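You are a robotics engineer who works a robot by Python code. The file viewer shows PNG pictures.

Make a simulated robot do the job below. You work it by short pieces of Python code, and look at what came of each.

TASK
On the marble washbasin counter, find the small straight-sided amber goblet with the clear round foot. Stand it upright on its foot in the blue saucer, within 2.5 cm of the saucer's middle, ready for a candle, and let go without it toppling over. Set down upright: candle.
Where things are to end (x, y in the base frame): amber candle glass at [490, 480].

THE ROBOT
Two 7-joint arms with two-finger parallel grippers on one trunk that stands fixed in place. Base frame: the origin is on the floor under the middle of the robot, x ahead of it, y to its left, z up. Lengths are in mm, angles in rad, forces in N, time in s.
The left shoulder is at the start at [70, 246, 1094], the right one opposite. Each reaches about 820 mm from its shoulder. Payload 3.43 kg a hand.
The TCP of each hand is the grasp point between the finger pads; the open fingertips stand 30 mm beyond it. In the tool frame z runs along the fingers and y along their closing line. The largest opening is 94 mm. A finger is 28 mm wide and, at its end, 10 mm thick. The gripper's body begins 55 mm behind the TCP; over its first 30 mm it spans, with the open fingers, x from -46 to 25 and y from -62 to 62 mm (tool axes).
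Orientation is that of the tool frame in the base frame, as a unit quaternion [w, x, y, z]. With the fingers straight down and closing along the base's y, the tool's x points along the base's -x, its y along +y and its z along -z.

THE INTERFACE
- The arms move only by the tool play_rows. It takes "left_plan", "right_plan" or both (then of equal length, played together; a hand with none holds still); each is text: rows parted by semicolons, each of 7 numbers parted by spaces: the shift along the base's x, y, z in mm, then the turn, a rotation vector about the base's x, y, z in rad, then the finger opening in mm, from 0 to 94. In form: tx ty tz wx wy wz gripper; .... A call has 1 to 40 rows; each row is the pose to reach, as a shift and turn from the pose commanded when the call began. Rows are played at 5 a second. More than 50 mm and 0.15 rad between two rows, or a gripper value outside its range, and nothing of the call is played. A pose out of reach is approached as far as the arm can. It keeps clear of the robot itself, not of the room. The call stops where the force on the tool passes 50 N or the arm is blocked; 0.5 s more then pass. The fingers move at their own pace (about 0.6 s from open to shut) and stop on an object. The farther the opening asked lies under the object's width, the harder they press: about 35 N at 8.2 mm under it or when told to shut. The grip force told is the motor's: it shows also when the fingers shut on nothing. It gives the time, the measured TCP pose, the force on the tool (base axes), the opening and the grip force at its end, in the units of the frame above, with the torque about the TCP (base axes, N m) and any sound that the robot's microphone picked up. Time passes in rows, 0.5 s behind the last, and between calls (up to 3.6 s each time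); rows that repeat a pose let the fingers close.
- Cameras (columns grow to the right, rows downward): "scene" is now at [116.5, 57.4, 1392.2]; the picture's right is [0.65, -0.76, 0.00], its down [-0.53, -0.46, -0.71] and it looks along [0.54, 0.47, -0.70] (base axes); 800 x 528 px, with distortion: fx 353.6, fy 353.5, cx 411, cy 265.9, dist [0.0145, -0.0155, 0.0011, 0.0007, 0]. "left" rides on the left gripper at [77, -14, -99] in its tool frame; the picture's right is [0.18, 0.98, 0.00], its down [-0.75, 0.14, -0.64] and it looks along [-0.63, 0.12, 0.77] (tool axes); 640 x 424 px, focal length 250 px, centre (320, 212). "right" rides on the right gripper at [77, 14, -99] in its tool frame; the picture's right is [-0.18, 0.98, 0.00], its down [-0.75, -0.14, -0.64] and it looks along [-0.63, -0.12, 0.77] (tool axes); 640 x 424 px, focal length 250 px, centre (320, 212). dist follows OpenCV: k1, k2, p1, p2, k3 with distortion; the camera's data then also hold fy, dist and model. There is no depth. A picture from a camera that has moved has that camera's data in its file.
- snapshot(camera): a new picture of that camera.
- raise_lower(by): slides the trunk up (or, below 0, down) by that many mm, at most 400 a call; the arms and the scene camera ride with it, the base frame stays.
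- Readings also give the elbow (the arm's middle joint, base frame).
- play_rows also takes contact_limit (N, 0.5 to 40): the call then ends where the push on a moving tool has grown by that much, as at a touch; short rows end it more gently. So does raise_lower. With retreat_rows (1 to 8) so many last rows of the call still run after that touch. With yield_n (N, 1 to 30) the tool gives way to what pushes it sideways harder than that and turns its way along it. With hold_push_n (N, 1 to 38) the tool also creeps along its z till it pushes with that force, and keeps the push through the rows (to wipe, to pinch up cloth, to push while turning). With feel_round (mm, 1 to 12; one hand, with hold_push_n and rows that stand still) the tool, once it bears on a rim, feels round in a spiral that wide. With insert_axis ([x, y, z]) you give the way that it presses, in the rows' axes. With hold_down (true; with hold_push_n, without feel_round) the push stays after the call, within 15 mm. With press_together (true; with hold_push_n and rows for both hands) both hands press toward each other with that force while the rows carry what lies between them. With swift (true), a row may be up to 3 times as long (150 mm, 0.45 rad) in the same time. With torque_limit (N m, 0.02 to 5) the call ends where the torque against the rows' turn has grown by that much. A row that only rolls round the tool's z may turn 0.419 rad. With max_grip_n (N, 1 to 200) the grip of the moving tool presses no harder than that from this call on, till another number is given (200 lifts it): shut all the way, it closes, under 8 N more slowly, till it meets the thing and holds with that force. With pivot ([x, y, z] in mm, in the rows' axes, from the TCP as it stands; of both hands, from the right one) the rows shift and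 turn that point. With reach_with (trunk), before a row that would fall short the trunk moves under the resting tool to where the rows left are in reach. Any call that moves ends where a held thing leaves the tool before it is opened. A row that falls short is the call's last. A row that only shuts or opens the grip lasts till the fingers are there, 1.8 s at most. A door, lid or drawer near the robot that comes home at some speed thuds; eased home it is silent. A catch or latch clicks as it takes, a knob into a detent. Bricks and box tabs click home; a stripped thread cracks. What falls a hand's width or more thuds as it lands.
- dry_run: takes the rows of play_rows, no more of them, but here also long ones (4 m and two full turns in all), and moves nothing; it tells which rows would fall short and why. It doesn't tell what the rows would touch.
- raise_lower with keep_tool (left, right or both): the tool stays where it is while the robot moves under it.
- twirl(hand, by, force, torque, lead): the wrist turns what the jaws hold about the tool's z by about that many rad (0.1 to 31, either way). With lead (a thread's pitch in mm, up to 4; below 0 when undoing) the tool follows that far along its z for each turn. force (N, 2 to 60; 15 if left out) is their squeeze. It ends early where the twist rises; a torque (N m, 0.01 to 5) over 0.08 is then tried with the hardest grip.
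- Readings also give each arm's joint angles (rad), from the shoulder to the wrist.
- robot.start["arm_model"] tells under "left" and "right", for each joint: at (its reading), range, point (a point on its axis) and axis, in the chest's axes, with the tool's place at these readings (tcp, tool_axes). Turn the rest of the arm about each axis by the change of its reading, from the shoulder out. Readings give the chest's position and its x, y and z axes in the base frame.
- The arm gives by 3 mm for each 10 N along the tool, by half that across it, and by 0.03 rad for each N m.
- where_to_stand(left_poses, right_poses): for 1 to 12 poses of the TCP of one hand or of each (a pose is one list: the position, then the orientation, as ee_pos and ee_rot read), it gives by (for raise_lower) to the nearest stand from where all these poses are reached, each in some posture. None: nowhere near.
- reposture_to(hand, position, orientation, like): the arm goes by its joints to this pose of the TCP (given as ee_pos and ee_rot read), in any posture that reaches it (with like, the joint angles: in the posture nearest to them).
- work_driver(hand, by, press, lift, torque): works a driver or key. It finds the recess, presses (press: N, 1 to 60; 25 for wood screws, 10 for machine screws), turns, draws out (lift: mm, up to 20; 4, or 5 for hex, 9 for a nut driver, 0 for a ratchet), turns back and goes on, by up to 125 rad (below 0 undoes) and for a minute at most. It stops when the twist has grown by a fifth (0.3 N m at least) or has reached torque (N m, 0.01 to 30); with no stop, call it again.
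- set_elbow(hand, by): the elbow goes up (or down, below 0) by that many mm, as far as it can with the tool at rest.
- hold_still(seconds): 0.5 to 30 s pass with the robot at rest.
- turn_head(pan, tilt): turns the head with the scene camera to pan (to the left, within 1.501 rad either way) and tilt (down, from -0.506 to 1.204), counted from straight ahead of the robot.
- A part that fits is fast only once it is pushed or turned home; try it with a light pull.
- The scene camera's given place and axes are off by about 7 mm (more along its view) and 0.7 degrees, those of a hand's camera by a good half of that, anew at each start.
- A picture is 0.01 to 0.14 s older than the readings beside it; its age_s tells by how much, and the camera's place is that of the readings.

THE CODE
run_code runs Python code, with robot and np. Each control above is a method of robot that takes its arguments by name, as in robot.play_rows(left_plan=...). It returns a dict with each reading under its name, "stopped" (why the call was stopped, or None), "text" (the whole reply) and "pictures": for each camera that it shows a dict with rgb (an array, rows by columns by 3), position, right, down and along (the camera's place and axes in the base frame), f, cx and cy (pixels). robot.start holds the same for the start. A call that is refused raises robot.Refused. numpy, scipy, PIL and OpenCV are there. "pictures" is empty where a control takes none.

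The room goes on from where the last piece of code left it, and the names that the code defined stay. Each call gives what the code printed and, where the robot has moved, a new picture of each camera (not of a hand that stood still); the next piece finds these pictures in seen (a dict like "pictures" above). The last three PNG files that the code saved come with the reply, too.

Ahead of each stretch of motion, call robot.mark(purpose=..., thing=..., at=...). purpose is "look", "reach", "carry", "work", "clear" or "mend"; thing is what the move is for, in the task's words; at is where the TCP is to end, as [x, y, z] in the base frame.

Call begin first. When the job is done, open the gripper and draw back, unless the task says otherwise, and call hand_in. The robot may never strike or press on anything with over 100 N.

Request:
begin()

```text
The code runs in /workdir/runs/start0.
time_s: 0.0
left_ee_pos: [396.5, 433.1, 1339.8]
left_ee_rot: [0.0, -0.001, 1.0, 0.0]
left_force: [-0.1, 0.7, -0.2]
left_moment: [0.01, 0.0, -0.03]
left_grip_width: 93.9
left_finger_force: 0.0
left_joint angles: [2.953, 0.019, -0.639, 1.009, 1.154, -2.581, 0.456]
left_elbow: [148.0, 270.2, 1374.4]
right_ee_pos: [358.1, 21.4, 1252.8]
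right_ee_rot: [-0.001, -0.001, 1.0, 0.0]
right_force: [-0.5, 0.3, -0.2]
right_moment: [-0.02, 0.03, 0.0]
right_grip_width: 93.7
right_finger_force: 0.1
right_joint angles: [2.536, 0.19, 1.463, 1.347, 1.628, 2.335, -2.77]
right_elbow: [235.7, -271.0, 1329.9]
trunk travel left (down, up): [-674.0, 166.0]
chest position: [0.9, 0.1, 1093.2]
chest axes: [[1.0, 0.0002, -0.0001], [-0.0002, 1.0, -0.0001], [0.0001, 0.0001, 1.0]]
head pan, tilt: [0.712, 0.775]
at 0 s; pictures: scene, right, left
```

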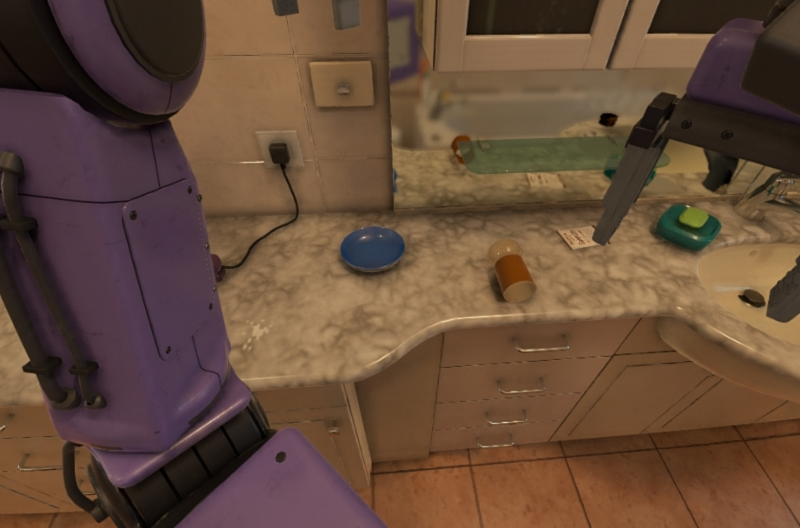

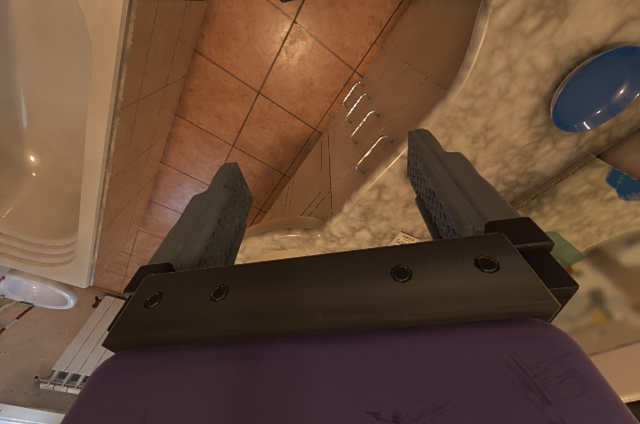

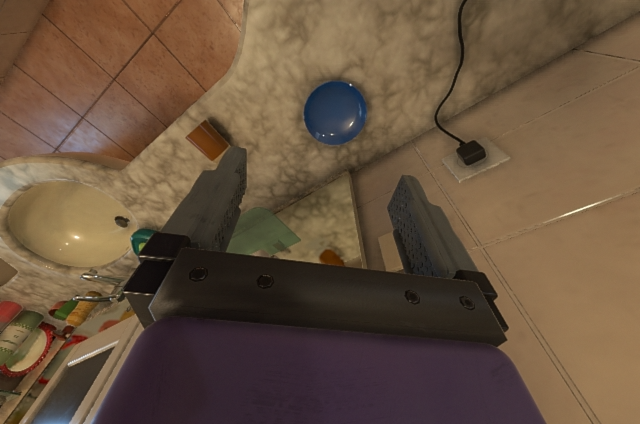

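```python
import numpy as np, cv2
from PIL import Image
S=robot.start
print(S.keys())
for k,p in S['pictures'].items():
    print(k,{a:(b if a!='rgb' else b.shape) for a,b in p.items()})
print(S['arm_model'])
def crop(p,box,s,name):
    im=Image.fromarray(p['rgb']).crop(box); im=im.resize((im.width*s,im.height*s),Image.BICUBIC); im.save(name)
crop(S['pictures']['scene'],(460,220,570,320),8,'a.png')
crop(S['pictures']['left'],(160,90,270,190),8,'b.png')
crop(S['pictures']['scene'],(300,80,760,380),3,'c.png')
```

```text
dict_keys(['stopped', 'text', 'time_s', 'left_ee_pos', 'left_ee_rot', 'left_force', 'left_moment', 'left_grip_width', 'left_finger_force', 'left_joint angles', 'left_elbow', 'right_ee_pos', 'right_ee_rot', 'right_force', 'right_moment', 'right_grip_width', 'right_finger_force', 'right_joint angles', 'right_elbow', 'trunk travel left (down, up)', 'chest position', 'chest axes', 'head pan, tilt', 'pictures', 'arm_model'])
scene {'position': array([ 116.5,   57.4, 1392.2]), 'right': array([ 0.6536, -0.7569,  0.    ]), 'down': array([-0.53  , -0.4577, -0.7139]), 'along': array([ 0.5403,  0.4666, -0.7002]), 'f': 353.6, 'cx': 411.0, 'cy': 265.9, 'fy': 353.5, 'dist': array([ 0.0145, -0.0155,  0.0011,  0.0007,  0.    ]), 'model': 'radial', 'age_s': 0.047, 'rgb': (528, 800, 3)}
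right {'position': array([ 279.6,   35.4, 1352. ]), 'right': array([ 1.84e-01,  9.83e-01, -1.00e-04]), 'down': array([ 0.7553, -0.1413,  0.64  ]), 'along': array([ 0.6291, -0.1178, -0.7683]), 'f': 249.7, 'cx': 320.0, 'cy': 212.0, 'age_s': 0.031, 'rgb': (424, 640, 3)}
left {'position': array([ 320.4,  419.9, 1438.6]), 'right': array([-1.836e-01,  9.830e-01,  9.000e-04]), 'down': array([0.7531, 0.1401, 0.6429]), 'along': array([ 0.6318,  0.1186, -0.766 ]), 'f': 249.7, 'cx': 320.0, 'cy': 212.0, 'age_s': 0.04, 'rgb': (424, 640, 3)}
{'left': {'at': [2.95292, 0.0185, -0.63914, 1.00967, 1.15419, -2.58134, 0.4564], 'range': [[-1.15192, 2.96706], [-0.40143, 2.56563], [-2.56563, 2.56563], [0.03491, 2.51327], [-2.86234, 2.86234], [-2.86234, 2.86234], [-3.00197, 3.00197]], 'point': [[69.9, 176.9, 0.1], [69.9, 246.2, 0.1], [86.2, 247.8, 85.4], [147.5, 269.2, 279.7], [221.7, 315.3, 348.2], [395.8, 432.4, 436.1], [395.8, 432.4, 381.1]], 'axis': [[0.0, -1.0, -0.0001], [-0.9823, 0.0, 0.1874], [-0.1874, -0.0184, -0.9821], [-0.5887, 0.8025, 0.0973], [-0.7655, -0.5147, -0.3862], [-0.3823, -0.7776, 0.4991], [-0.0009, -0.0009, 1.0]], 'slides': [False, False, False, False, False, False, False], 'tcp': [395.9, 432.6, 246.1], 'tool_axes': [[-1.0, 0.0004, -0.0009], [0.0004, 1.0, 0.0009], [0.0009, 0.0009, -1.0]]}, 'right': {'at': [2.53649, 0.19059, 1.46189, 1.34757, 1.62839, 2.3356, -2.76896], 'range': [[-1.15192, 2.96706], [-0.40143, 2.56563], [-2.56563, 2.56563], [0.03491, 2.51327], [-2.86234, 2.86234], [-2.86234, 2.86234], [-3.00197, 3.00197]], 'point': [[69.9, -177.2, 0.1], [69.9, -246.4, 0.0], [118.4, -262.9, 70.2], [237.4, -272.3, 236.7], [286.0, -186.8, 288.3], [357.7, 20.1, 349.6], [357.6, 20.2, 294.6]], 'axis': [[0.0, -1.0, -0.0001], [0.8225, 0.0001, -0.5687], [0.5584, -0.1895, 0.8076], [-0.806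, 0.1066, 0.5823], [0.3152, 0.9099, 0.2697], [-0.3157, 0.807, -0.4991], [-0.0008, 0.001, -1.0]], 'slides': [False, False, False, False, False, False, False], 'tcp': [357.5, 20.3, 159.6], 'tool_axes': [[-1.0, -0.0001, 0.0008], [-0.0001, 1.0, 0.001], [-0.0008, 0.001, -1.0]]}}
at 0 s; pictures: a.png, b.png, c.png
```

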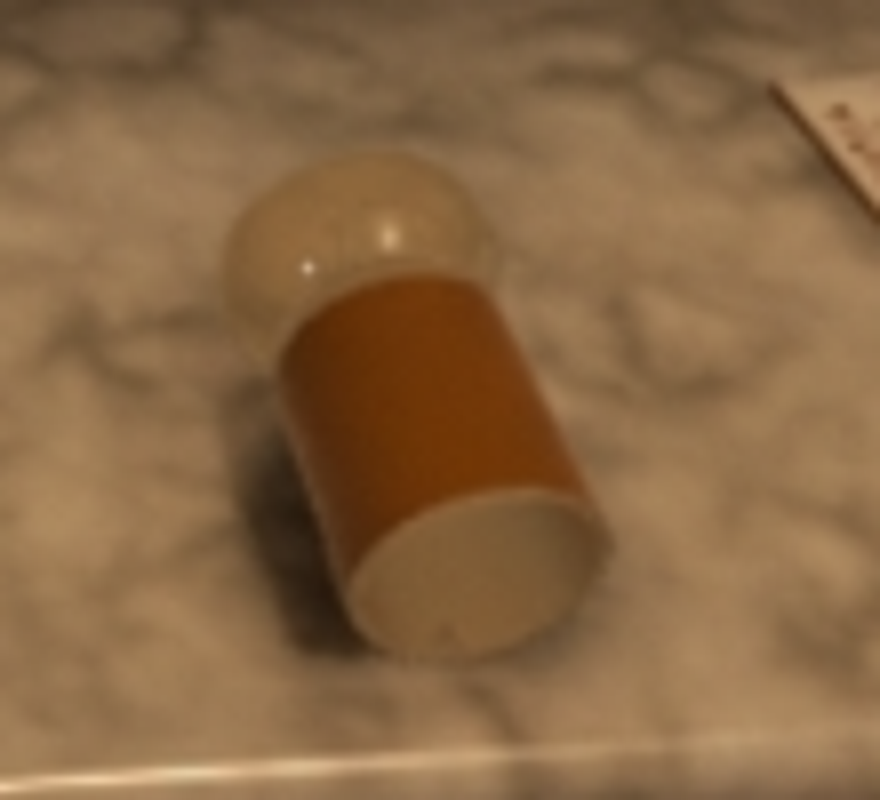

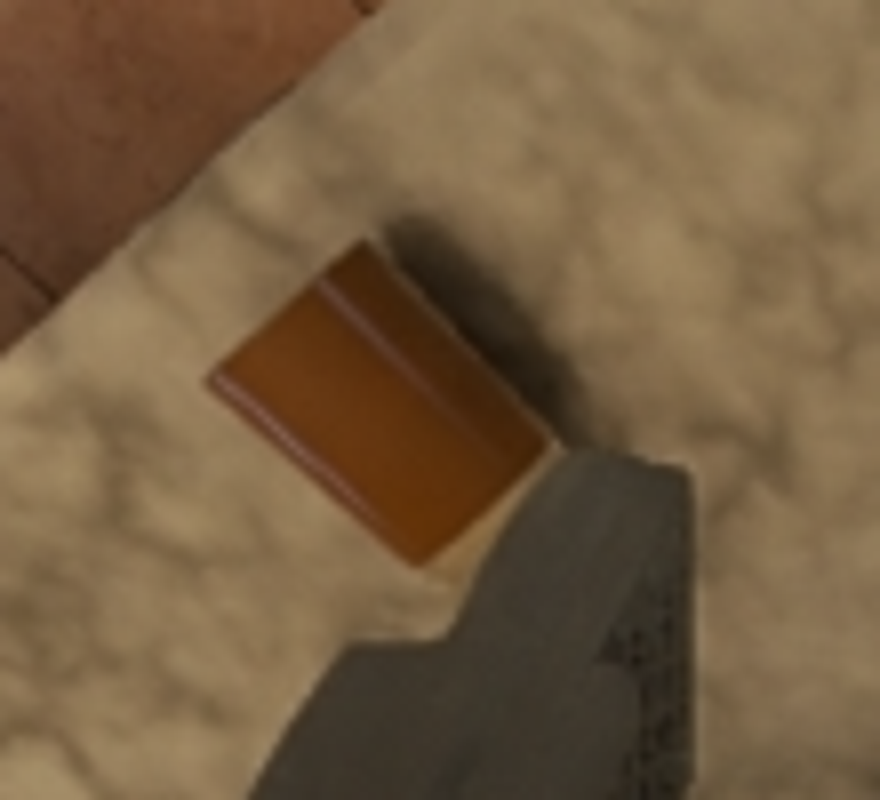

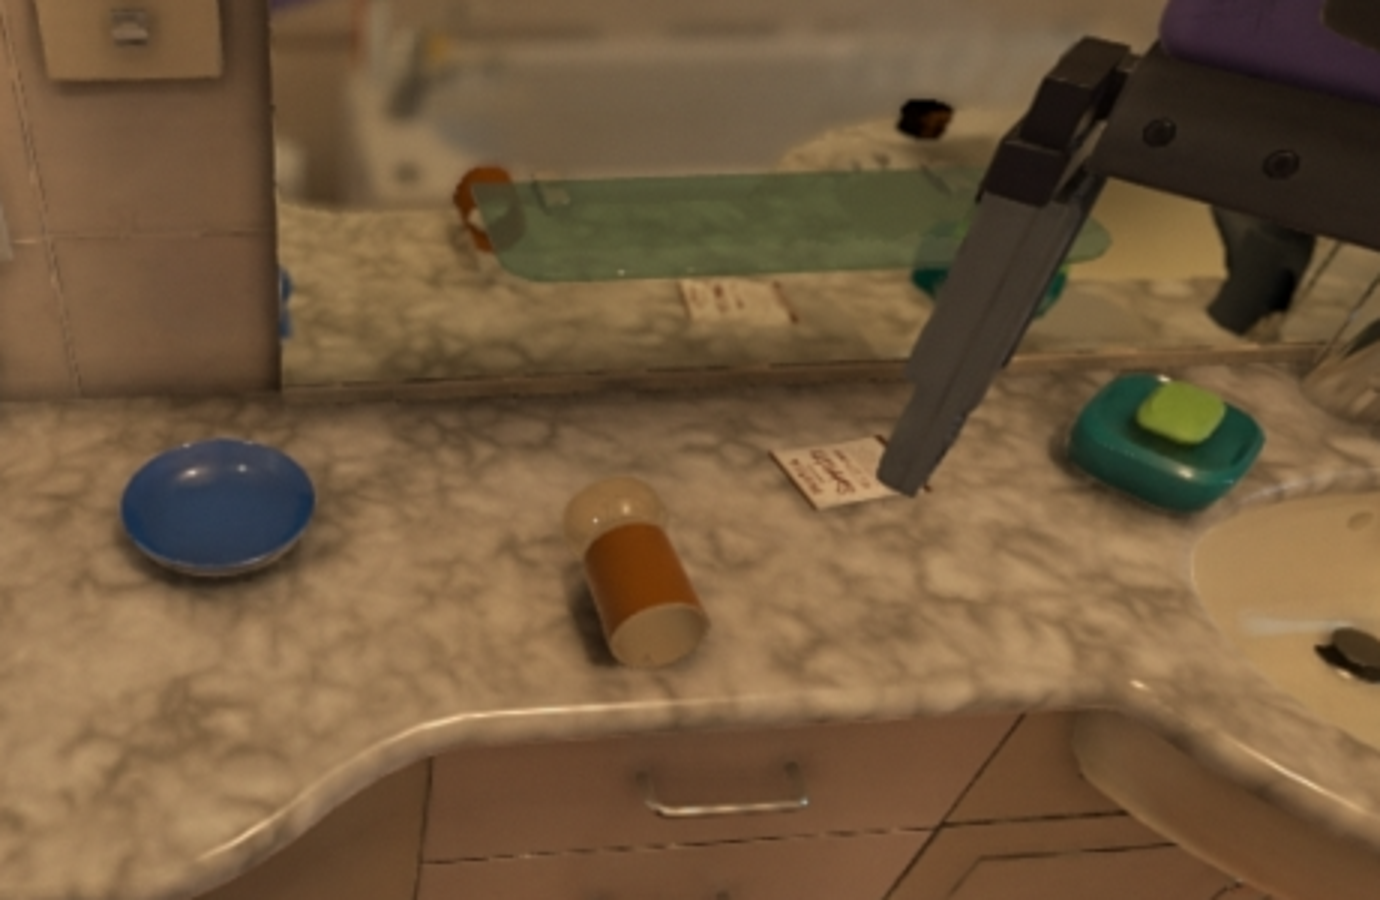

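```python
def ray(p,u,v):
    if 'dist' in p:
        K=np.array([[p['f'],0,p['cx']],[0,p['fy'],p['cy']],[0,0,1]])
        x,y=cv2.undistortPoints(np.array([[[u,v]]],float),K,np.array(p['dist']))[0,0]
    else:
        x=(u-p['cx'])/p['f']; y=(v-p['cy'])/p['f']
    d=p['along']+x*p['right']+y*p['down']
    return np.array(p['position'],float),d/np.linalg.norm(d)
def proj(p,X):
    X=np.atleast_2d(X)-p['position']
    c=np.stack([X@p['right'],X@p['down'],X@p['along']],1)
    if 'dist' in p:
        K=np.array([[p['f'],0,p['cx']],[0,p['fy'],p['cy']],[0,0,1]])
        return cv2.projectPoints(c,np.zeros(3),np.zeros(3),K,np.array(p['dist']))[0][:,0]
    return np.stack([c[:,0]/c[:,2]*p['f']+p['cx'],c[:,1]/c[:,2]*p['f']+p['cy']],1)
def tri(*rs):
    A=np.zeros((3,3));b=np.zeros(3)
    for o,d in rs:
        M=np.eye(3)-np.outer(d,d);A+=M;b+=M@o
    X=np.linalg.solve(A,b)
    return X,[float(np.linalg.norm(np.cross(X-o,d))) for o,d in rs]
def onz(p,u,v,z):
    o,d=ray(p,u,v);return o+d*(z-o[2])/d[2]
P=S['pictures'];sc,lf,rt=P['scene'],P['left'],P['right']
np.set_printoptions(precision=3,suppress=True)
print('saucer',tri(ray(sc,372.7,248),ray(lf,336,112.5),ray(rt,600,89)))
print('amber',tri(ray(sc,514.5,277),ray(lf,208,140)))
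print('plug',tri(ray(sc,279,153),ray(lf,471,153)))
print('drain',tri(ray(sc,754,298),ray(lf,121,221)))
print('mirror corner',tri(ray(sc,393.5,209),ray(lf,351,172)))
crop(sc,(330,210,420,290),10,'a.png')
crop(lf,(290,70,380,160),10,'b.png')
crop(lf,(150,130,400,300),5,'c.png')
```

```text
saucer (array([485.835, 486.483, 892.142]), [3.565825642865975, 5.377589563164239, 8.833649742726674])
amber (array([601.627, 214.685, 901.076]), [0.5541850495354672, 0.5541850495354582])
plug (array([ 463.69 ,  714.484, 1044.195]), [4.680407744100721, 4.680407744100571])
drain (array([1085.233, -206.726,  733.458]), [0.868033808747161, 0.8680338087469833])
mirror corner (array([632.095, 559.306, 883.75 ]), [0.1689369857195644, 0.1689369857194781])
at 0 s; pictures: a.png, b.png, c.png
```

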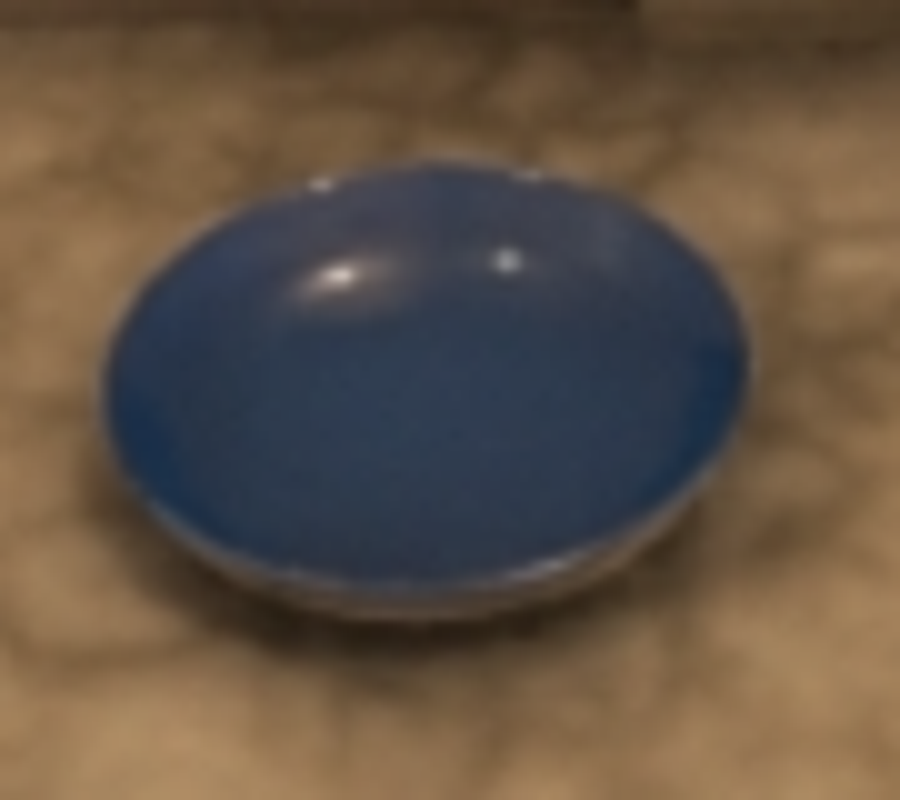

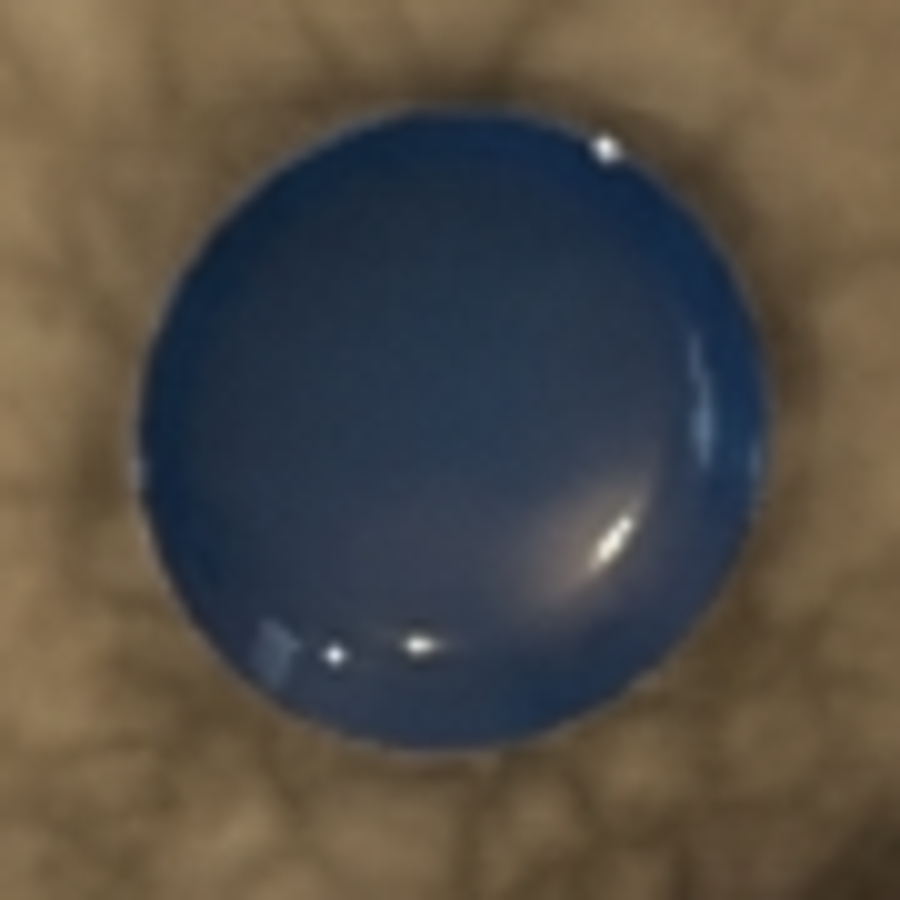

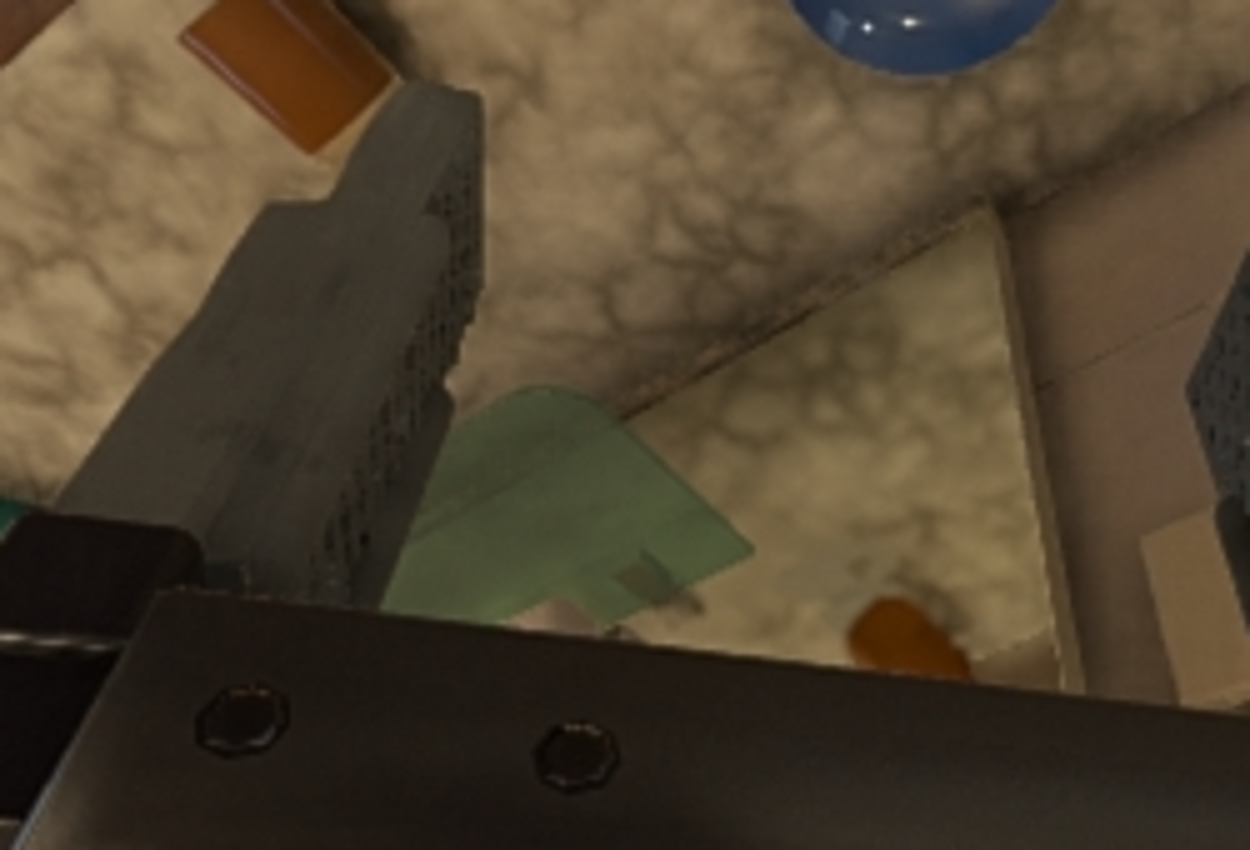

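```python
def ortho(p,z,x0=250,x1=950,y0=-50,y1=750,s=1.0):
    xs=np.arange(x1,x0,-s);ys=np.arange(y1,y0,-s)
    X,Y=np.meshgrid(xs,ys,indexing='ij')
    uv=proj(p,np.stack([X.ravel(),Y.ravel(),np.full(X.size,z)],1)).reshape(X.shape+(2,)).astype(np.float32)
    return cv2.remap(p['rgb'],uv[...,0],uv[...,1],cv2.INTER_CUBIC)
a=ortho(sc,870);b=ortho(lf,870);c=ortho(rt,870)
Image.fromarray(np.hstack([a,b])).save('a.png')
Image.fromarray(c).save('b.png')
def hp(im):
    g=cv2.cvtColor(im,cv2.COLOR_RGB2GRAY).astype(np.float32)
    return cv2.GaussianBlur(g,(0,0),2)-cv2.GaussianBlur(g,(0,0),12)
A,B,C=hp(a),hp(b),hp(c)
for (x,y) in [(520,330),(580,380),(400,440),(380,560),(460,350),(620,440),(440,600),(650,90),(330,500)]:
    i,j=950-x,750-y
    for nm,Q,q in(('l',B,lf),('r',C,rt)):
        t=A[i-35:i+35,j-35:j+35];w=Q[i-70:i+70,j-70:j+70]
        r=cv2.matchTemplate(w,t,cv2.TM_CCOEFF_NORMED);_,mx,_,l=cv2.minMaxLoc(r)
        x2,y2=x-(l[1]-35),y-(l[0]-35)
        X,e=tri(ray(sc,*proj(sc,[x,y,870])[0]),ray(q,*proj(q,[x2,y2,870])[0]))
        print(nm,x,y,round(mx,2),x2-x,y2-y,X,np.round(e,1))
print('shelf back-left',tri(ray(sc,300+473/3,80+184/3),ray(lf,150+754/5,130+547/5)))
print('shelf front-left',tri(ray(sc,300+512/3,80+272/3),ray(lf,150+550/5,130+387/5)))
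for uv in [(220,217),(300,213),(390,211),(500,208),(600,205),(730,200)]: print(onz(sc,*uv,870))
```

```text
l 520 330 0.99 4 -3 [521.216 328.472 871.692] [2.3 2.3]
r 520 330 0.99 -11 -10 [502.374 314.697 888.803] [5. 5.]
l 580 380 0.98 3 -4 [579.231 377.301 873.636] [2.1 2.1]
r 580 380 0.99 -11 -10 [562.366 364.837 885.783] [4.8 4.8]
l 400 440 0.92 6 -4 [402.589 437.616 871.388] [3.6 3.6]
r 400 440 0.43 -7 -10 [392.295 427.664 879.721] [4.4 4.4]
l 380 560 0.98 6 -7 [381.682 553.994 874.181] [4.3 4.3]
r 380 560 0.4 -2 -9 [379.908 559.282 866.508] [3.1 3.1]
l 460 350 0.98 5 -3 [462.188 348.535 871.009] [2.8 2.8]
r 460 350 0.99 -11 -10 [443.825 333.045 890.331] [5. 5.]
l 620 440 0.98 2 -6 [616.254 434.803 876.62 ] [2.2 2.2]
r 620 440 0.99 -11 -11 [604.202 425.446 881.989] [4.9 4.9]
l 440 600 0.94 5 -8 [439.965 591.983 876.116] [4.1 4.1]
r 440 600 0.53 14 -35 [492.765 684.654 774.782] [10.1 10.1]
l 650 90 0.74 5 3 [657.813  90.007 863.563] [0.9 0.9]
r 650 90 0.96 -10 -9 [621.438  83.435 896.56 ] [4.9 4.9]
l 330 500 0.34 -14 -23 [316.646 473.521 901.629] [0.5 0.5]
r 330 500 0.24 -10 4 [317.394 473.961 900.912] [0.1 0.1]
shelf back-left (array([ 721.675,  451.476, 1056.973]), [1.1751037164242748, 1.1751037164242255])
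shelf front-left (array([ 642.156,  362.132, 1057.646]), [2.028504845675593, 2.0285048456756725])
[343.261 872.021 870.   ]
[481.337 737.341 870.   ]
[633.823 573.72  870.   ]
[824.9   371.869 870.   ]
[1002.395  186.108  870.   ]
[1247.522  -61.304  870.   ]
at 0 s; pictures: a.png, b.png
```

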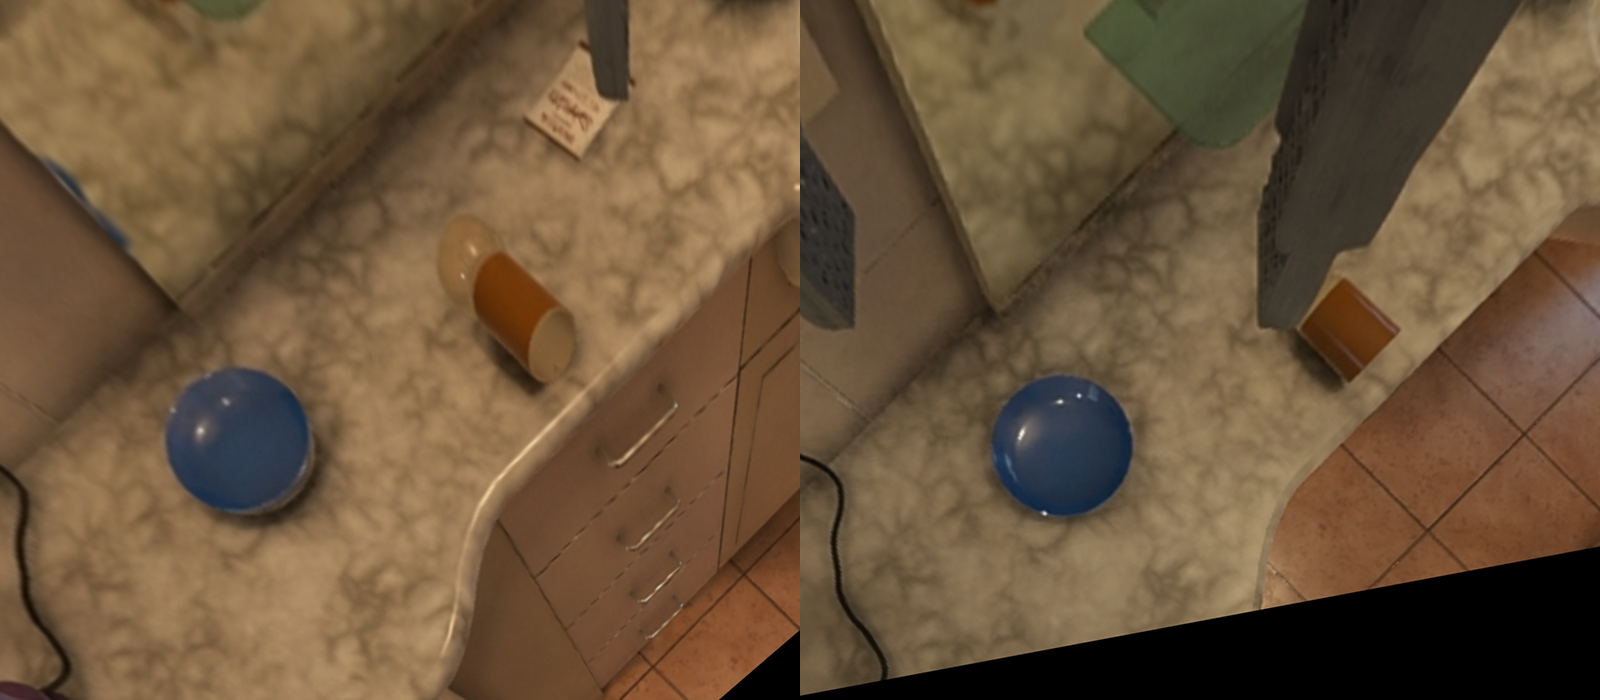

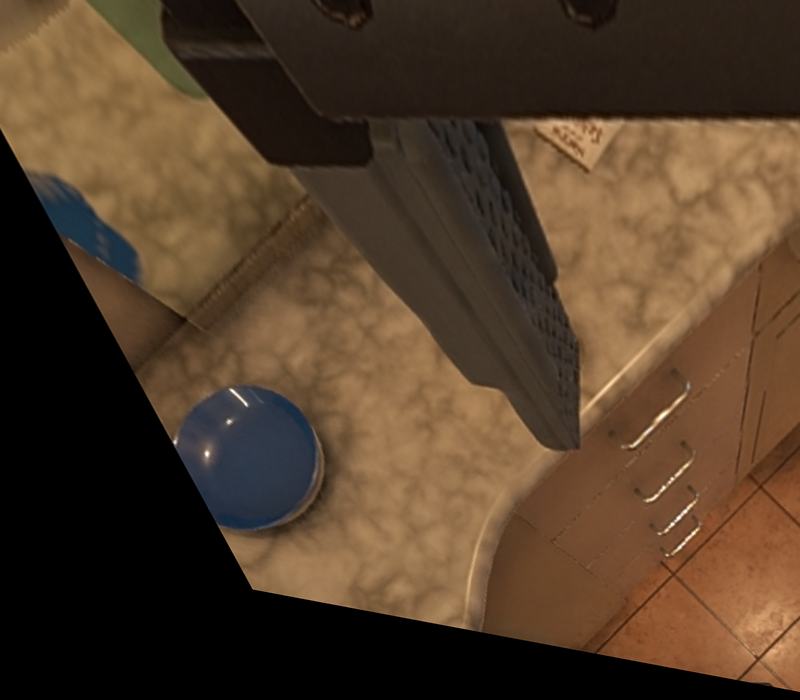

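```python
from scipy.optimize import least_squares
from scipy.spatial.transform import Rotation as Rot, Slerp
def c2p(pts,box,s): return (np.array(pts,float)+0.5)/s-0.5+np.array(box[:2])
def circ(c,a,r,n=360):
    a=a/np.linalg.norm(a);u=np.cross(a,[0,0,1.]) if abs(a[2])<0.9 else np.cross(a,[1.,0,0]);u/=np.linalg.norm(u);v=np.cross(a,u)
    t=np.linspace(0,2*np.pi,n)[:,None];return c+r*(np.cos(t)*u+np.sin(t)*v)
def dcurve(pts,uv):
    A=uv[:-1][None];D=(uv[1:]-uv[:-1])[None];Pp=pts[:,None]
    t=np.clip(((Pp-A)*D).sum(2)/((D*D).sum(2)+1e-12),0,1)
    return np.linalg.norm(Pp-A-t[...,None]*D,axis=2).min(1)
bs=(460,220)
mouth=c2p([(347,598),(375,548),(440,505),(520,487),(585,502),(611,550),(585,610),(520,650),(440,662),(375,645)],bs,8)
amb=c2p([(281,358),(320,310),(370,283),(425,273),(478,285)],bs,8)
foot=c2p([(240,335),(222,275),(245,210),(300,168),(375,150),(445,170),(485,220),(493,260)],bs,8)
lc=c2p([(205,378),(365,238),(417,570),(558,443)],(160,90),8)
def ax(yaw,pit): return np.array([np.cos(yaw)*np.cos(pit),np.sin(yaw)*np.cos(pit),np.sin(pit)])
def res(q):
    m=q[:3];h=ax(q[3],q[4]);r,r2,L1,rf,L=q[5:]
    out=[dcurve(mouth,proj(sc,circ(m,h,r))),dcurve(amb,proj(sc,circ(m+h*L1,h,r2))),dcurve(foot,proj(sc,circ(m+h*L,h,rf)))]
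    s=np.cross(h,m-lf['position']);s/=np.linalg.norm(s)
    if s[1]<0:s=-s
    out.append((proj(lf,np.array([m-s*r,m+s*r,m+h*L1-s*r2,m+h*L1+s*r2]))-lc).ravel())
    return np.concatenate(out)
f=least_squares(res,[575,188,901,0.78,0,32,31,72,33,130]);print(f.x,np.abs(f.fun).max())
rimS=c2p([(103,390),(150,280),(260,200),(440,157),(620,205),(720,285),(752,370),(700,475),(560,565),(400,590),(250,560),(140,480)],(330,210),10)
rimL=c2p([(137,430),(175,280),(290,150),(460,105),(640,175),(740,290),(770,420),(730,580),(620,700),(440,755),(270,705),(170,580)],(290,70),10)
def res2(q): 
    C=circ(q[:3],np.array([0,0,1.]),q[3]);return np.concatenate([dcurve(rimS,proj(sc,C)),dcurve(rimL,proj(lf,C))])
f2=least_squares(res2,[487,485,892,68]);print(f2.x,np.abs(f2.fun).max())
for nm,p,pts in(('s',sc,rimS),('l',lf,rimL)):
    g=least_squares(lambda q:dcurve(pts,proj(p,circ(np.array([q[0],q[1],895]),np.array([0,0,1.]),q[2]))),[487,485,68]);print(nm,g.x)
crop(sc,(380,0,800,200),3,'a.png')
crop(lf,(0,250,200,424),5,'b.png')
```

```text
[577.631 189.446 898.365   0.783  -0.016  29.992  28.772  73.298  35.613
 112.191] 1.0846627048444333
[492.998 486.054 898.825  67.388] 2.521905131679686
s [492.624 491.091  68.3  ]
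l [496.844 485.106  67.84 ]
at 0 s; pictures: a.png, b.png
```

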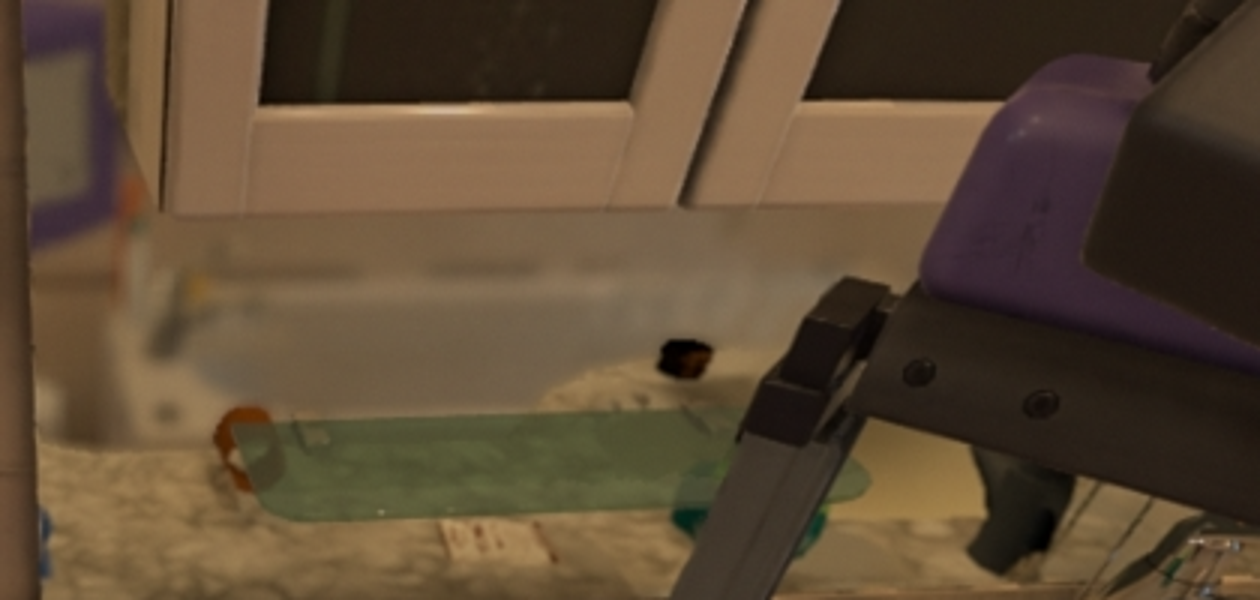

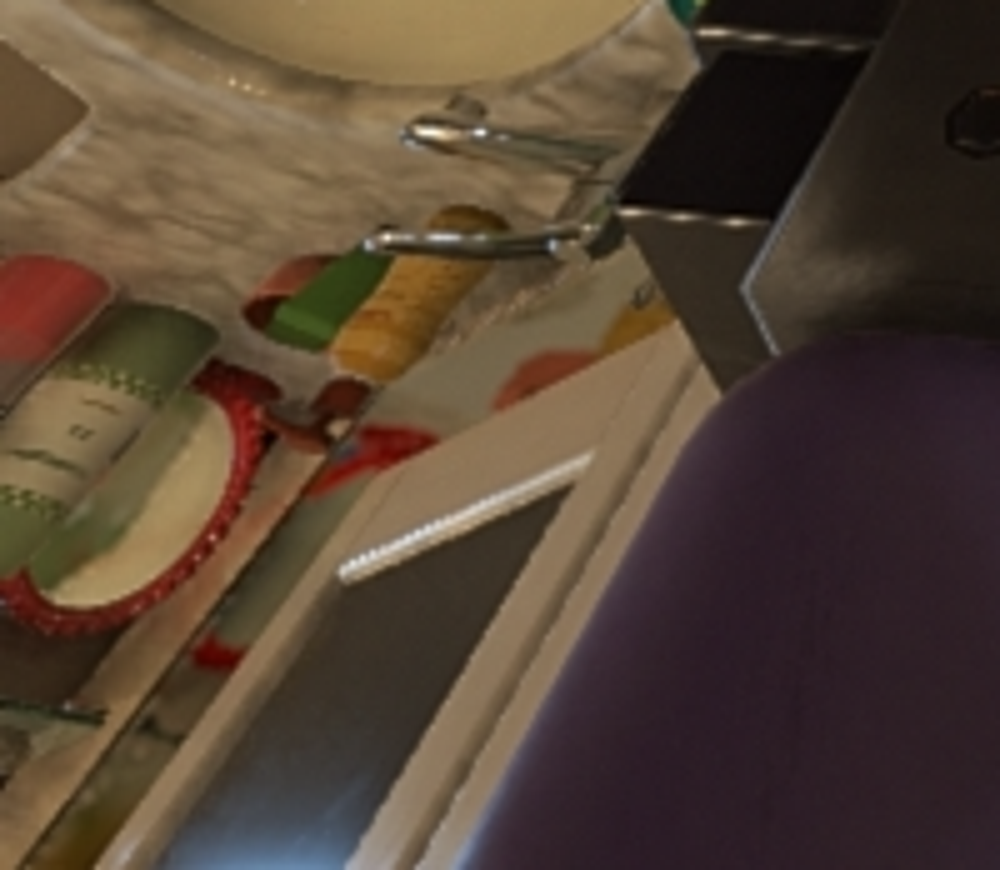

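```python
def q2R(q): return Rot.from_quat([q[1],q[2],q[3],q[0]])
def R2q(R): q=R.as_quat();return [q[3],q[0],q[1],q[2]]
Z=np.array([0,0,1.])
def toolR(psi,th,top=False):
    h=np.array([np.cos(psi),np.sin(psi),0]);z=np.sin(th)*h-np.cos(th)*Z;x=-np.cos(th)*h-np.sin(th)*Z
    if top:x=-x
    return Rot.from_matrix(np.stack([x,np.cross(z,x),z],1))
def rows(poses,p0,R0):
    return '; '.join(' '.join('%.4f'%v for v in [*(p-p0),*(R*R0.inv()).as_rotvec(),g]) for p,R,g in poses)
p0=np.array(S['left_ee_pos']);R0=q2R(S['left_ee_rot'])
d=np.radians
G=np.array([600,212,904.]);Pl=np.array([490,482,965.])
Rg=toolR(d(45),d(45));zg=Rg.apply(Z)
for psf in (-30,0,20,40):
    Rf=toolR(d(psf),d(45),True)
    sl=Slerp([0,1],Rot.concatenate([Rg,Rf]))
    ps=[(G-zg*110,Rg,94),(G,Rg,94),(G+[-20,0,80],Rg,94),((G+Pl)/2+[-20,-20,90],sl(0.5),94),(Pl+[0,0,60],Rf,94),(Pl,Rf,94),(Pl-Rf.apply(Z)*110,Rf,94)]
    r=robot.dry_run(left_plan=rows(ps,p0,R0));print(psf,(Rf*Rg.inv()).as_rotvec(),r['text'])
print(r.keys())
```

```text
-30 [-1.749 -0.23   1.399] left hand would fall short: row 1, 2, 3, 4 (row 1: the arm would meet the robot's body; short by 383.0 mm and 0.873 rad; another posture of the arm reaches the last pose; with reach_with the robot looks for a place from which the rows are in reach)
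0 [-1.76  -0.729  1.76 ] left hand would fall short: row 1, 2, 3, 4, 5 (row 1: the arm would meet the robot's body; short by 383.0 mm and 0.873 rad; another posture of the arm reaches the last pose; with reach_with the robot looks for a place from which the rows are in reach)
20 [-1.71 -1.09  1.98] left hand would fall short: row 1, 2, 3, 4, 5, 6, 7 (row 1: the arm would meet the robot's body; short by 383.0 mm and 0.873 rad; another posture of the arm reaches the last pose; with reach_with the robot looks for a place from which the rows are in reach)
40 [-1.606 -1.472  2.177] left hand would fall short: row 1, 2, 3, 4, 5, 7 (row 1: the arm would meet the robot's body; short by 383.0 mm and 0.873 rad; another posture of the arm reaches the last pose; with reach_with the robot looks for a place from which the rows are in reach)
dict_keys(['stopped', 'text', 'left hand would fall short', 'pictures'])
at 0 s; pictures: scene
```

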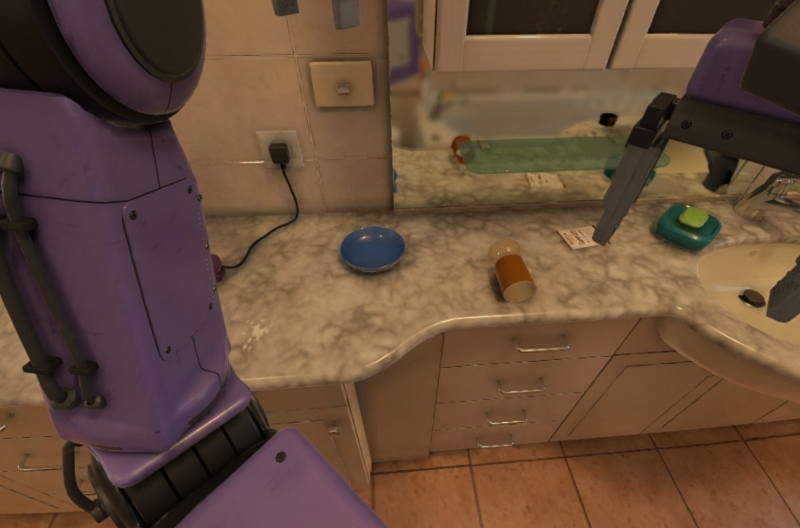

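```python
AM=S['arm_model']
def fk(q,side='left',chest=np.array(S['chest position'])):
    m=AM[side];R=np.eye(3);t=np.zeros(3);pts=[];axs=[]
    for i in range(7):
        a=np.array(m['axis'][i]);a=a/np.linalg.norm(a);p=np.array(m['point'][i])
        pts.append(R@p+t+chest);axs.append(R@a)
        Ri=cv2.Rodrigues(a*(q[i]-m['at'][i]))[0]
        t=t+R@(p-Ri@p);R=R@Ri
    return R@np.array(m['tcp'])+t+chest,R@np.array(m['tool_axes']).T,np.array(pts),np.array(axs)
def ik(p,R,q0,side='left',chest=np.array(S['chest position']),w=1.0):
    lo,hi=np.array(AM[side]['range']).T;Rm=R.as_matrix()
    def r(q):
        P_,R_,_,_=fk(q,side,chest);return np.concatenate([P_-p,300*Rot.from_matrix(R_@Rm.T).as_rotvec(),w*(q-q0)])
    f=least_squares(r,np.clip(q0,lo+1e-3,hi-1e-3),bounds=(lo,hi),max_nfev=60);return f.x,np.linalg.norm(f.fun[:6])
rng=np.random.default_rng(0);lo,hi=np.array(AM['left']['range']).T
qs=np.array(S['left_joint angles'])
for nm,p,R in [('gA',G,Rg),('gB',G,toolR(d(45),d(45),True)),('pA0',Pl,toolR(0,d(45),True)),('pB0',Pl,toolR(0,d(45)))]:
    print(nm)
    for k in range(12):
        q,e=ik(p,R,qs if k==0 else rng.uniform(lo,hi))
        if e<2: print(k,q,fk(q)[2][3].round(0))
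for nm,ps in {
 'down':[(np.array([400,400,1100.]),toolR(d(10),d(10)),94)],
 'down2':[(np.array([430,360,1120.]),toolR(d(15),d(10)),94),(np.array([520,200,1030.]),toolR(d(40),d(25)),94),(G-zg*110,Rg,94),(G,Rg,94)],
 }.items():
    print(nm,robot.dry_run(left_plan=rows(ps,p0,R0))['text'])
print(robot.where_to_stand(left_poses=[[*G,*R2q(Rg)],[*Pl,*R2q(toolR(0,d(45),True))]])['text'])
```

```text
gA
0 [ 2.428 -0.401  0.066  1.705 -0.848 -0.625  2.166] [ 267.  131. 1275.]
1 [ 2.384 -0.139  0.256  1.706  1.546  0.88  -1.22 ] [ 288.  199. 1281.]
5 [ 2.364 -0.07   0.307  1.705 -1.185 -0.954  2.42 ] [ 293.  217. 1279.]
6 [ 1.336  0.634  1.701  1.706 -0.172  2.216 -2.173] [ 316.  394. 1039.]
10 [ 2.428 -0.401  0.067  1.706  1.972  0.625 -1.295] [ 267.  131. 1275.]
11 [ 2.242  0.201  0.54   1.706  1.085  1.269 -1.327] [ 311.  289. 1252.]
gB
0 [ 2.386 -0.149  0.248  1.706 -1.125 -0.87  -0.764] [ 287.  196. 1281.]
2 [ 1.296  0.629  1.749  1.706 -0.224  2.243  0.928] [ 314.  393. 1030.]
3 [ 2.037  0.438  0.837  1.706 -1.479 -1.597 -0.573] [ 322.  349. 1198.]
4 [2.118 0.364 0.727 1.707 0.843 1.485 1.696] [ 319.  331. 1219.]
5 [ 1.425  0.64   1.594  1.706 -0.062  2.155  1.057] [ 318.  395. 1058.]
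6 [ 1.704  0.607  1.258  1.706 -1.606 -1.94  -0.564] [ 324.  388. 1118.]
8 [ 2.396 -0.189  0.219  1.707  1.618  0.828  1.921] [ 284.  186. 1282.]
9 [ 2.428 -0.401  0.066  1.706 -0.849 -0.624 -0.975] [ 267.  131. 1275.]
10 [ 0.829  0.419  2.335  1.706 -0.905  2.473  0.375] [286. 345. 924.]
11 [2.285 0.124 0.467 1.707 1.189 1.175 1.855] [ 306.  269. 1263.]
pA0
0 [ 2.698  2.036  0.712  2.077 -1.599 -1.398 -2.552] [ 43. 514. 982.]
1 [ 0.693  1.95   2.295  2.077 -1.477 -0.67  -2.579] [  31.  524. 1172.]
3 [ 2.967  0.455 -0.591  2.077  1.434 -0.295  1.171] [ 139.  388. 1338.]
4 [1.821 1.841 1.377 2.077 1.038 1.036 0.036] [  25.  533. 1076.]
5 [-0.08   2.566  2.566  2.079 -2.143  0.163 -1.859] [ 114.  418. 1325.]
7 [-0.08   2.566  2.566  2.079 -2.145  0.162 -1.857] [ 114.  418. 1325.]
9 [ 0.909 -0.259 -2.134  2.077 -2.441 -2.466  3.002] [306. 196. 930.]
10 [ 1.473  1.836  1.671  2.077 -1.533 -0.942 -2.554] [  24.  533. 1101.]
11 [ 2.967  0.455 -0.591  2.077  1.435 -0.295  1.17 ] [ 139.  388. 1338.]
pB0
0 [ 2.255 -0.271 -1.022  2.077  2.34  -1.333 -1.548] [ 302.  193. 1262.]
1 [ 1.267  1.846  1.845  2.077 -1.523 -0.884  0.585] [  24.  533. 1116.]
2 [-0.712  1.211 -2.252  2.077 -1.578 -1.246  0.593] [  32.  525. 1020.]
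3 [ 0.999  1.877  2.063  2.077 -1.507 -0.799  0.578] [  26.  530. 1139.]
4 [ 2.967  2.225  0.59   2.077 -1.633 -1.632  0.579] [ 67. 486. 928.]
5 [ 2.967  0.455 -0.591  2.077  1.434 -0.295 -1.97 ] [ 139.  388. 1338.]
6 [ 1.15   1.857  1.941  2.078  1.179  0.849 -3.002] [  25.  532. 1126.]
7 [2.553 1.972 0.803 2.078 0.822 1.308 3.002] [  36.  521. 1004.]
8 [ 0.683  1.953  2.303  2.078  1.323  0.665 -2.92 ] [  31.  523. 1174.]
9 [ 0.161  0.529 -2.566  2.077 -1.716 -2.066  0.53 ] [134. 406. 859.]
10 [-0.131  0.876 -2.563  2.078  0.483  1.68   2.7  ] [ 73. 479. 919.]
11 [2.552 1.972 0.804 2.078 0.823 1.308 3.002] [  36.  521. 1004.]
down left hand would fall short: row 1 (row 1: the arm would meet the robot's body; short by 92.0 mm and 0.105 rad; another posture of the arm reaches the last pose; with reach_with the robot looks for a place from which the rows are in reach)
down2 left hand would fall short: row 1, 2, 3, 4 (row 1: the arm would meet the robot's body; short by 100.0 mm and 0.122 rad; another posture of the arm reaches the last pose; with reach_with the robot looks for a place from which the rows are in reach)
by: 0.0
at 0 s; pictures: scene
```

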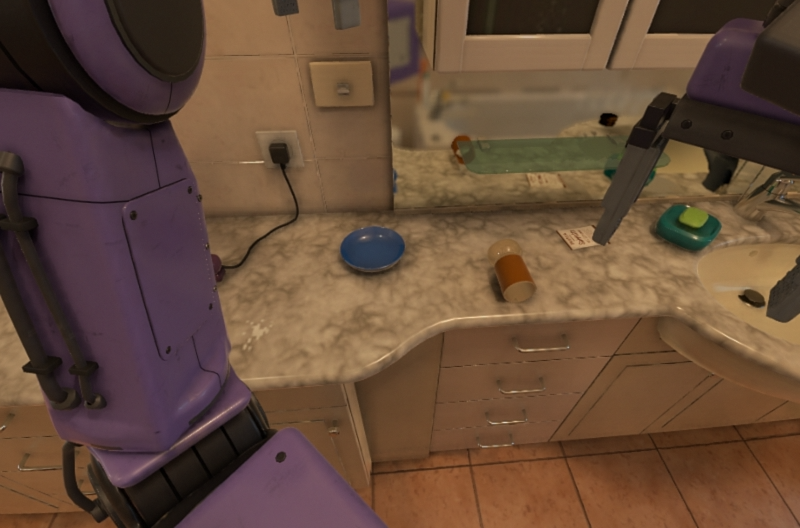

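```python
def dr(ps,p=None,R=None):
    return robot.dry_run(left_plan=rows(ps,p0 if p is None else p,R0 if R is None else R))['text'].split('\n')[0][:170]
A_=np.array
for p in ([396,433,1200],[396,433,1050],[480,400,1200],[480,400,1050],[520,300,1200],[560,250,1100],[560,200,1200]):
    for R,nm in ((R0,'same'),(toolR(d(-45),0),'yaw-45'),(toolR(d(45),0),'yaw45'),(toolR(d(45),d(25)),'yaw45 tilt25')):
        print(p,nm,dr([(A_(p,float),R,94)]))
```

```text
[396, 433, 1200] same every row is in reach
[396, 433, 1200] yaw-45 every row is in reach
[396, 433, 1200] yaw45 every row is in reach
[396, 433, 1200] yaw45 tilt25 left hand would fall short: row 1 (row 1: the arm would meet the robot's body; short by 68.0 mm and 0.436 rad; another posture of the arm reaches the last pose; with reac
[396, 433, 1050] same every row is in reach
[396, 433, 1050] yaw-45 every row is in reach
[396, 433, 1050] yaw45 every row is in reach
[396, 433, 1050] yaw45 tilt25 left hand would fall short: row 1 (row 1: the arm would meet the robot's body; short by 174.0 mm and 0.541 rad; another posture of the arm reaches the last pose; with rea
[480, 400, 1200] same every row is in reach
[480, 400, 1200] yaw-45 every row is in reach
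[480, 400, 1200] yaw45 every row is in reach
[480, 400, 1200] yaw45 tilt25 left hand would fall short: row 1 (row 1: the arm would meet the robot's body; short by 65.0 mm and 0.349 rad; the last pose is in reach with the trunk moved by -50.0 mm;
[480, 400, 1050] same every row is in reach
[480, 400, 1050] yaw-45 every row is in reach
[480, 400, 1050] yaw45 every row is in reach
[480, 400, 1050] yaw45 tilt25 every row is in reach
[520, 300, 1200] same every row is in reach
[520, 300, 1200] yaw-45 every row is in reach
[520, 300, 1200] yaw45 every row is in reach
[520, 300, 1200] yaw45 tilt25 left hand would fall short: row 1 (row 1: the arm would meet the robot's body; short by 122.0 mm and 0.489 rad; another posture of the arm reaches the last pose; with rea
[560, 250, 1100] same every row is in reach
[560, 250, 1100] yaw-45 every row is in reach
[560, 250, 1100] yaw45 every row is in reach
[560, 250, 1100] yaw45 tilt25 left hand would fall short: row 1 (row 1: the arm would meet the robot's body; short by 217.0 mm and 0.559 rad; another posture of the arm reaches the last pose; with rea
[560, 200, 1200] same every row is in reach
[560, 200, 1200] yaw-45 every row is in reach
[560, 200, 1200] yaw45 every row is in reach
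[560, 200, 1200] yaw45 tilt25 left hand would fall short: row 1 (row 1: the arm would meet the robot's body; short by 169.0 mm and 0.471 rad; another posture of the arm reaches the last pose; with rea
at 0 s; pictures: scene
```

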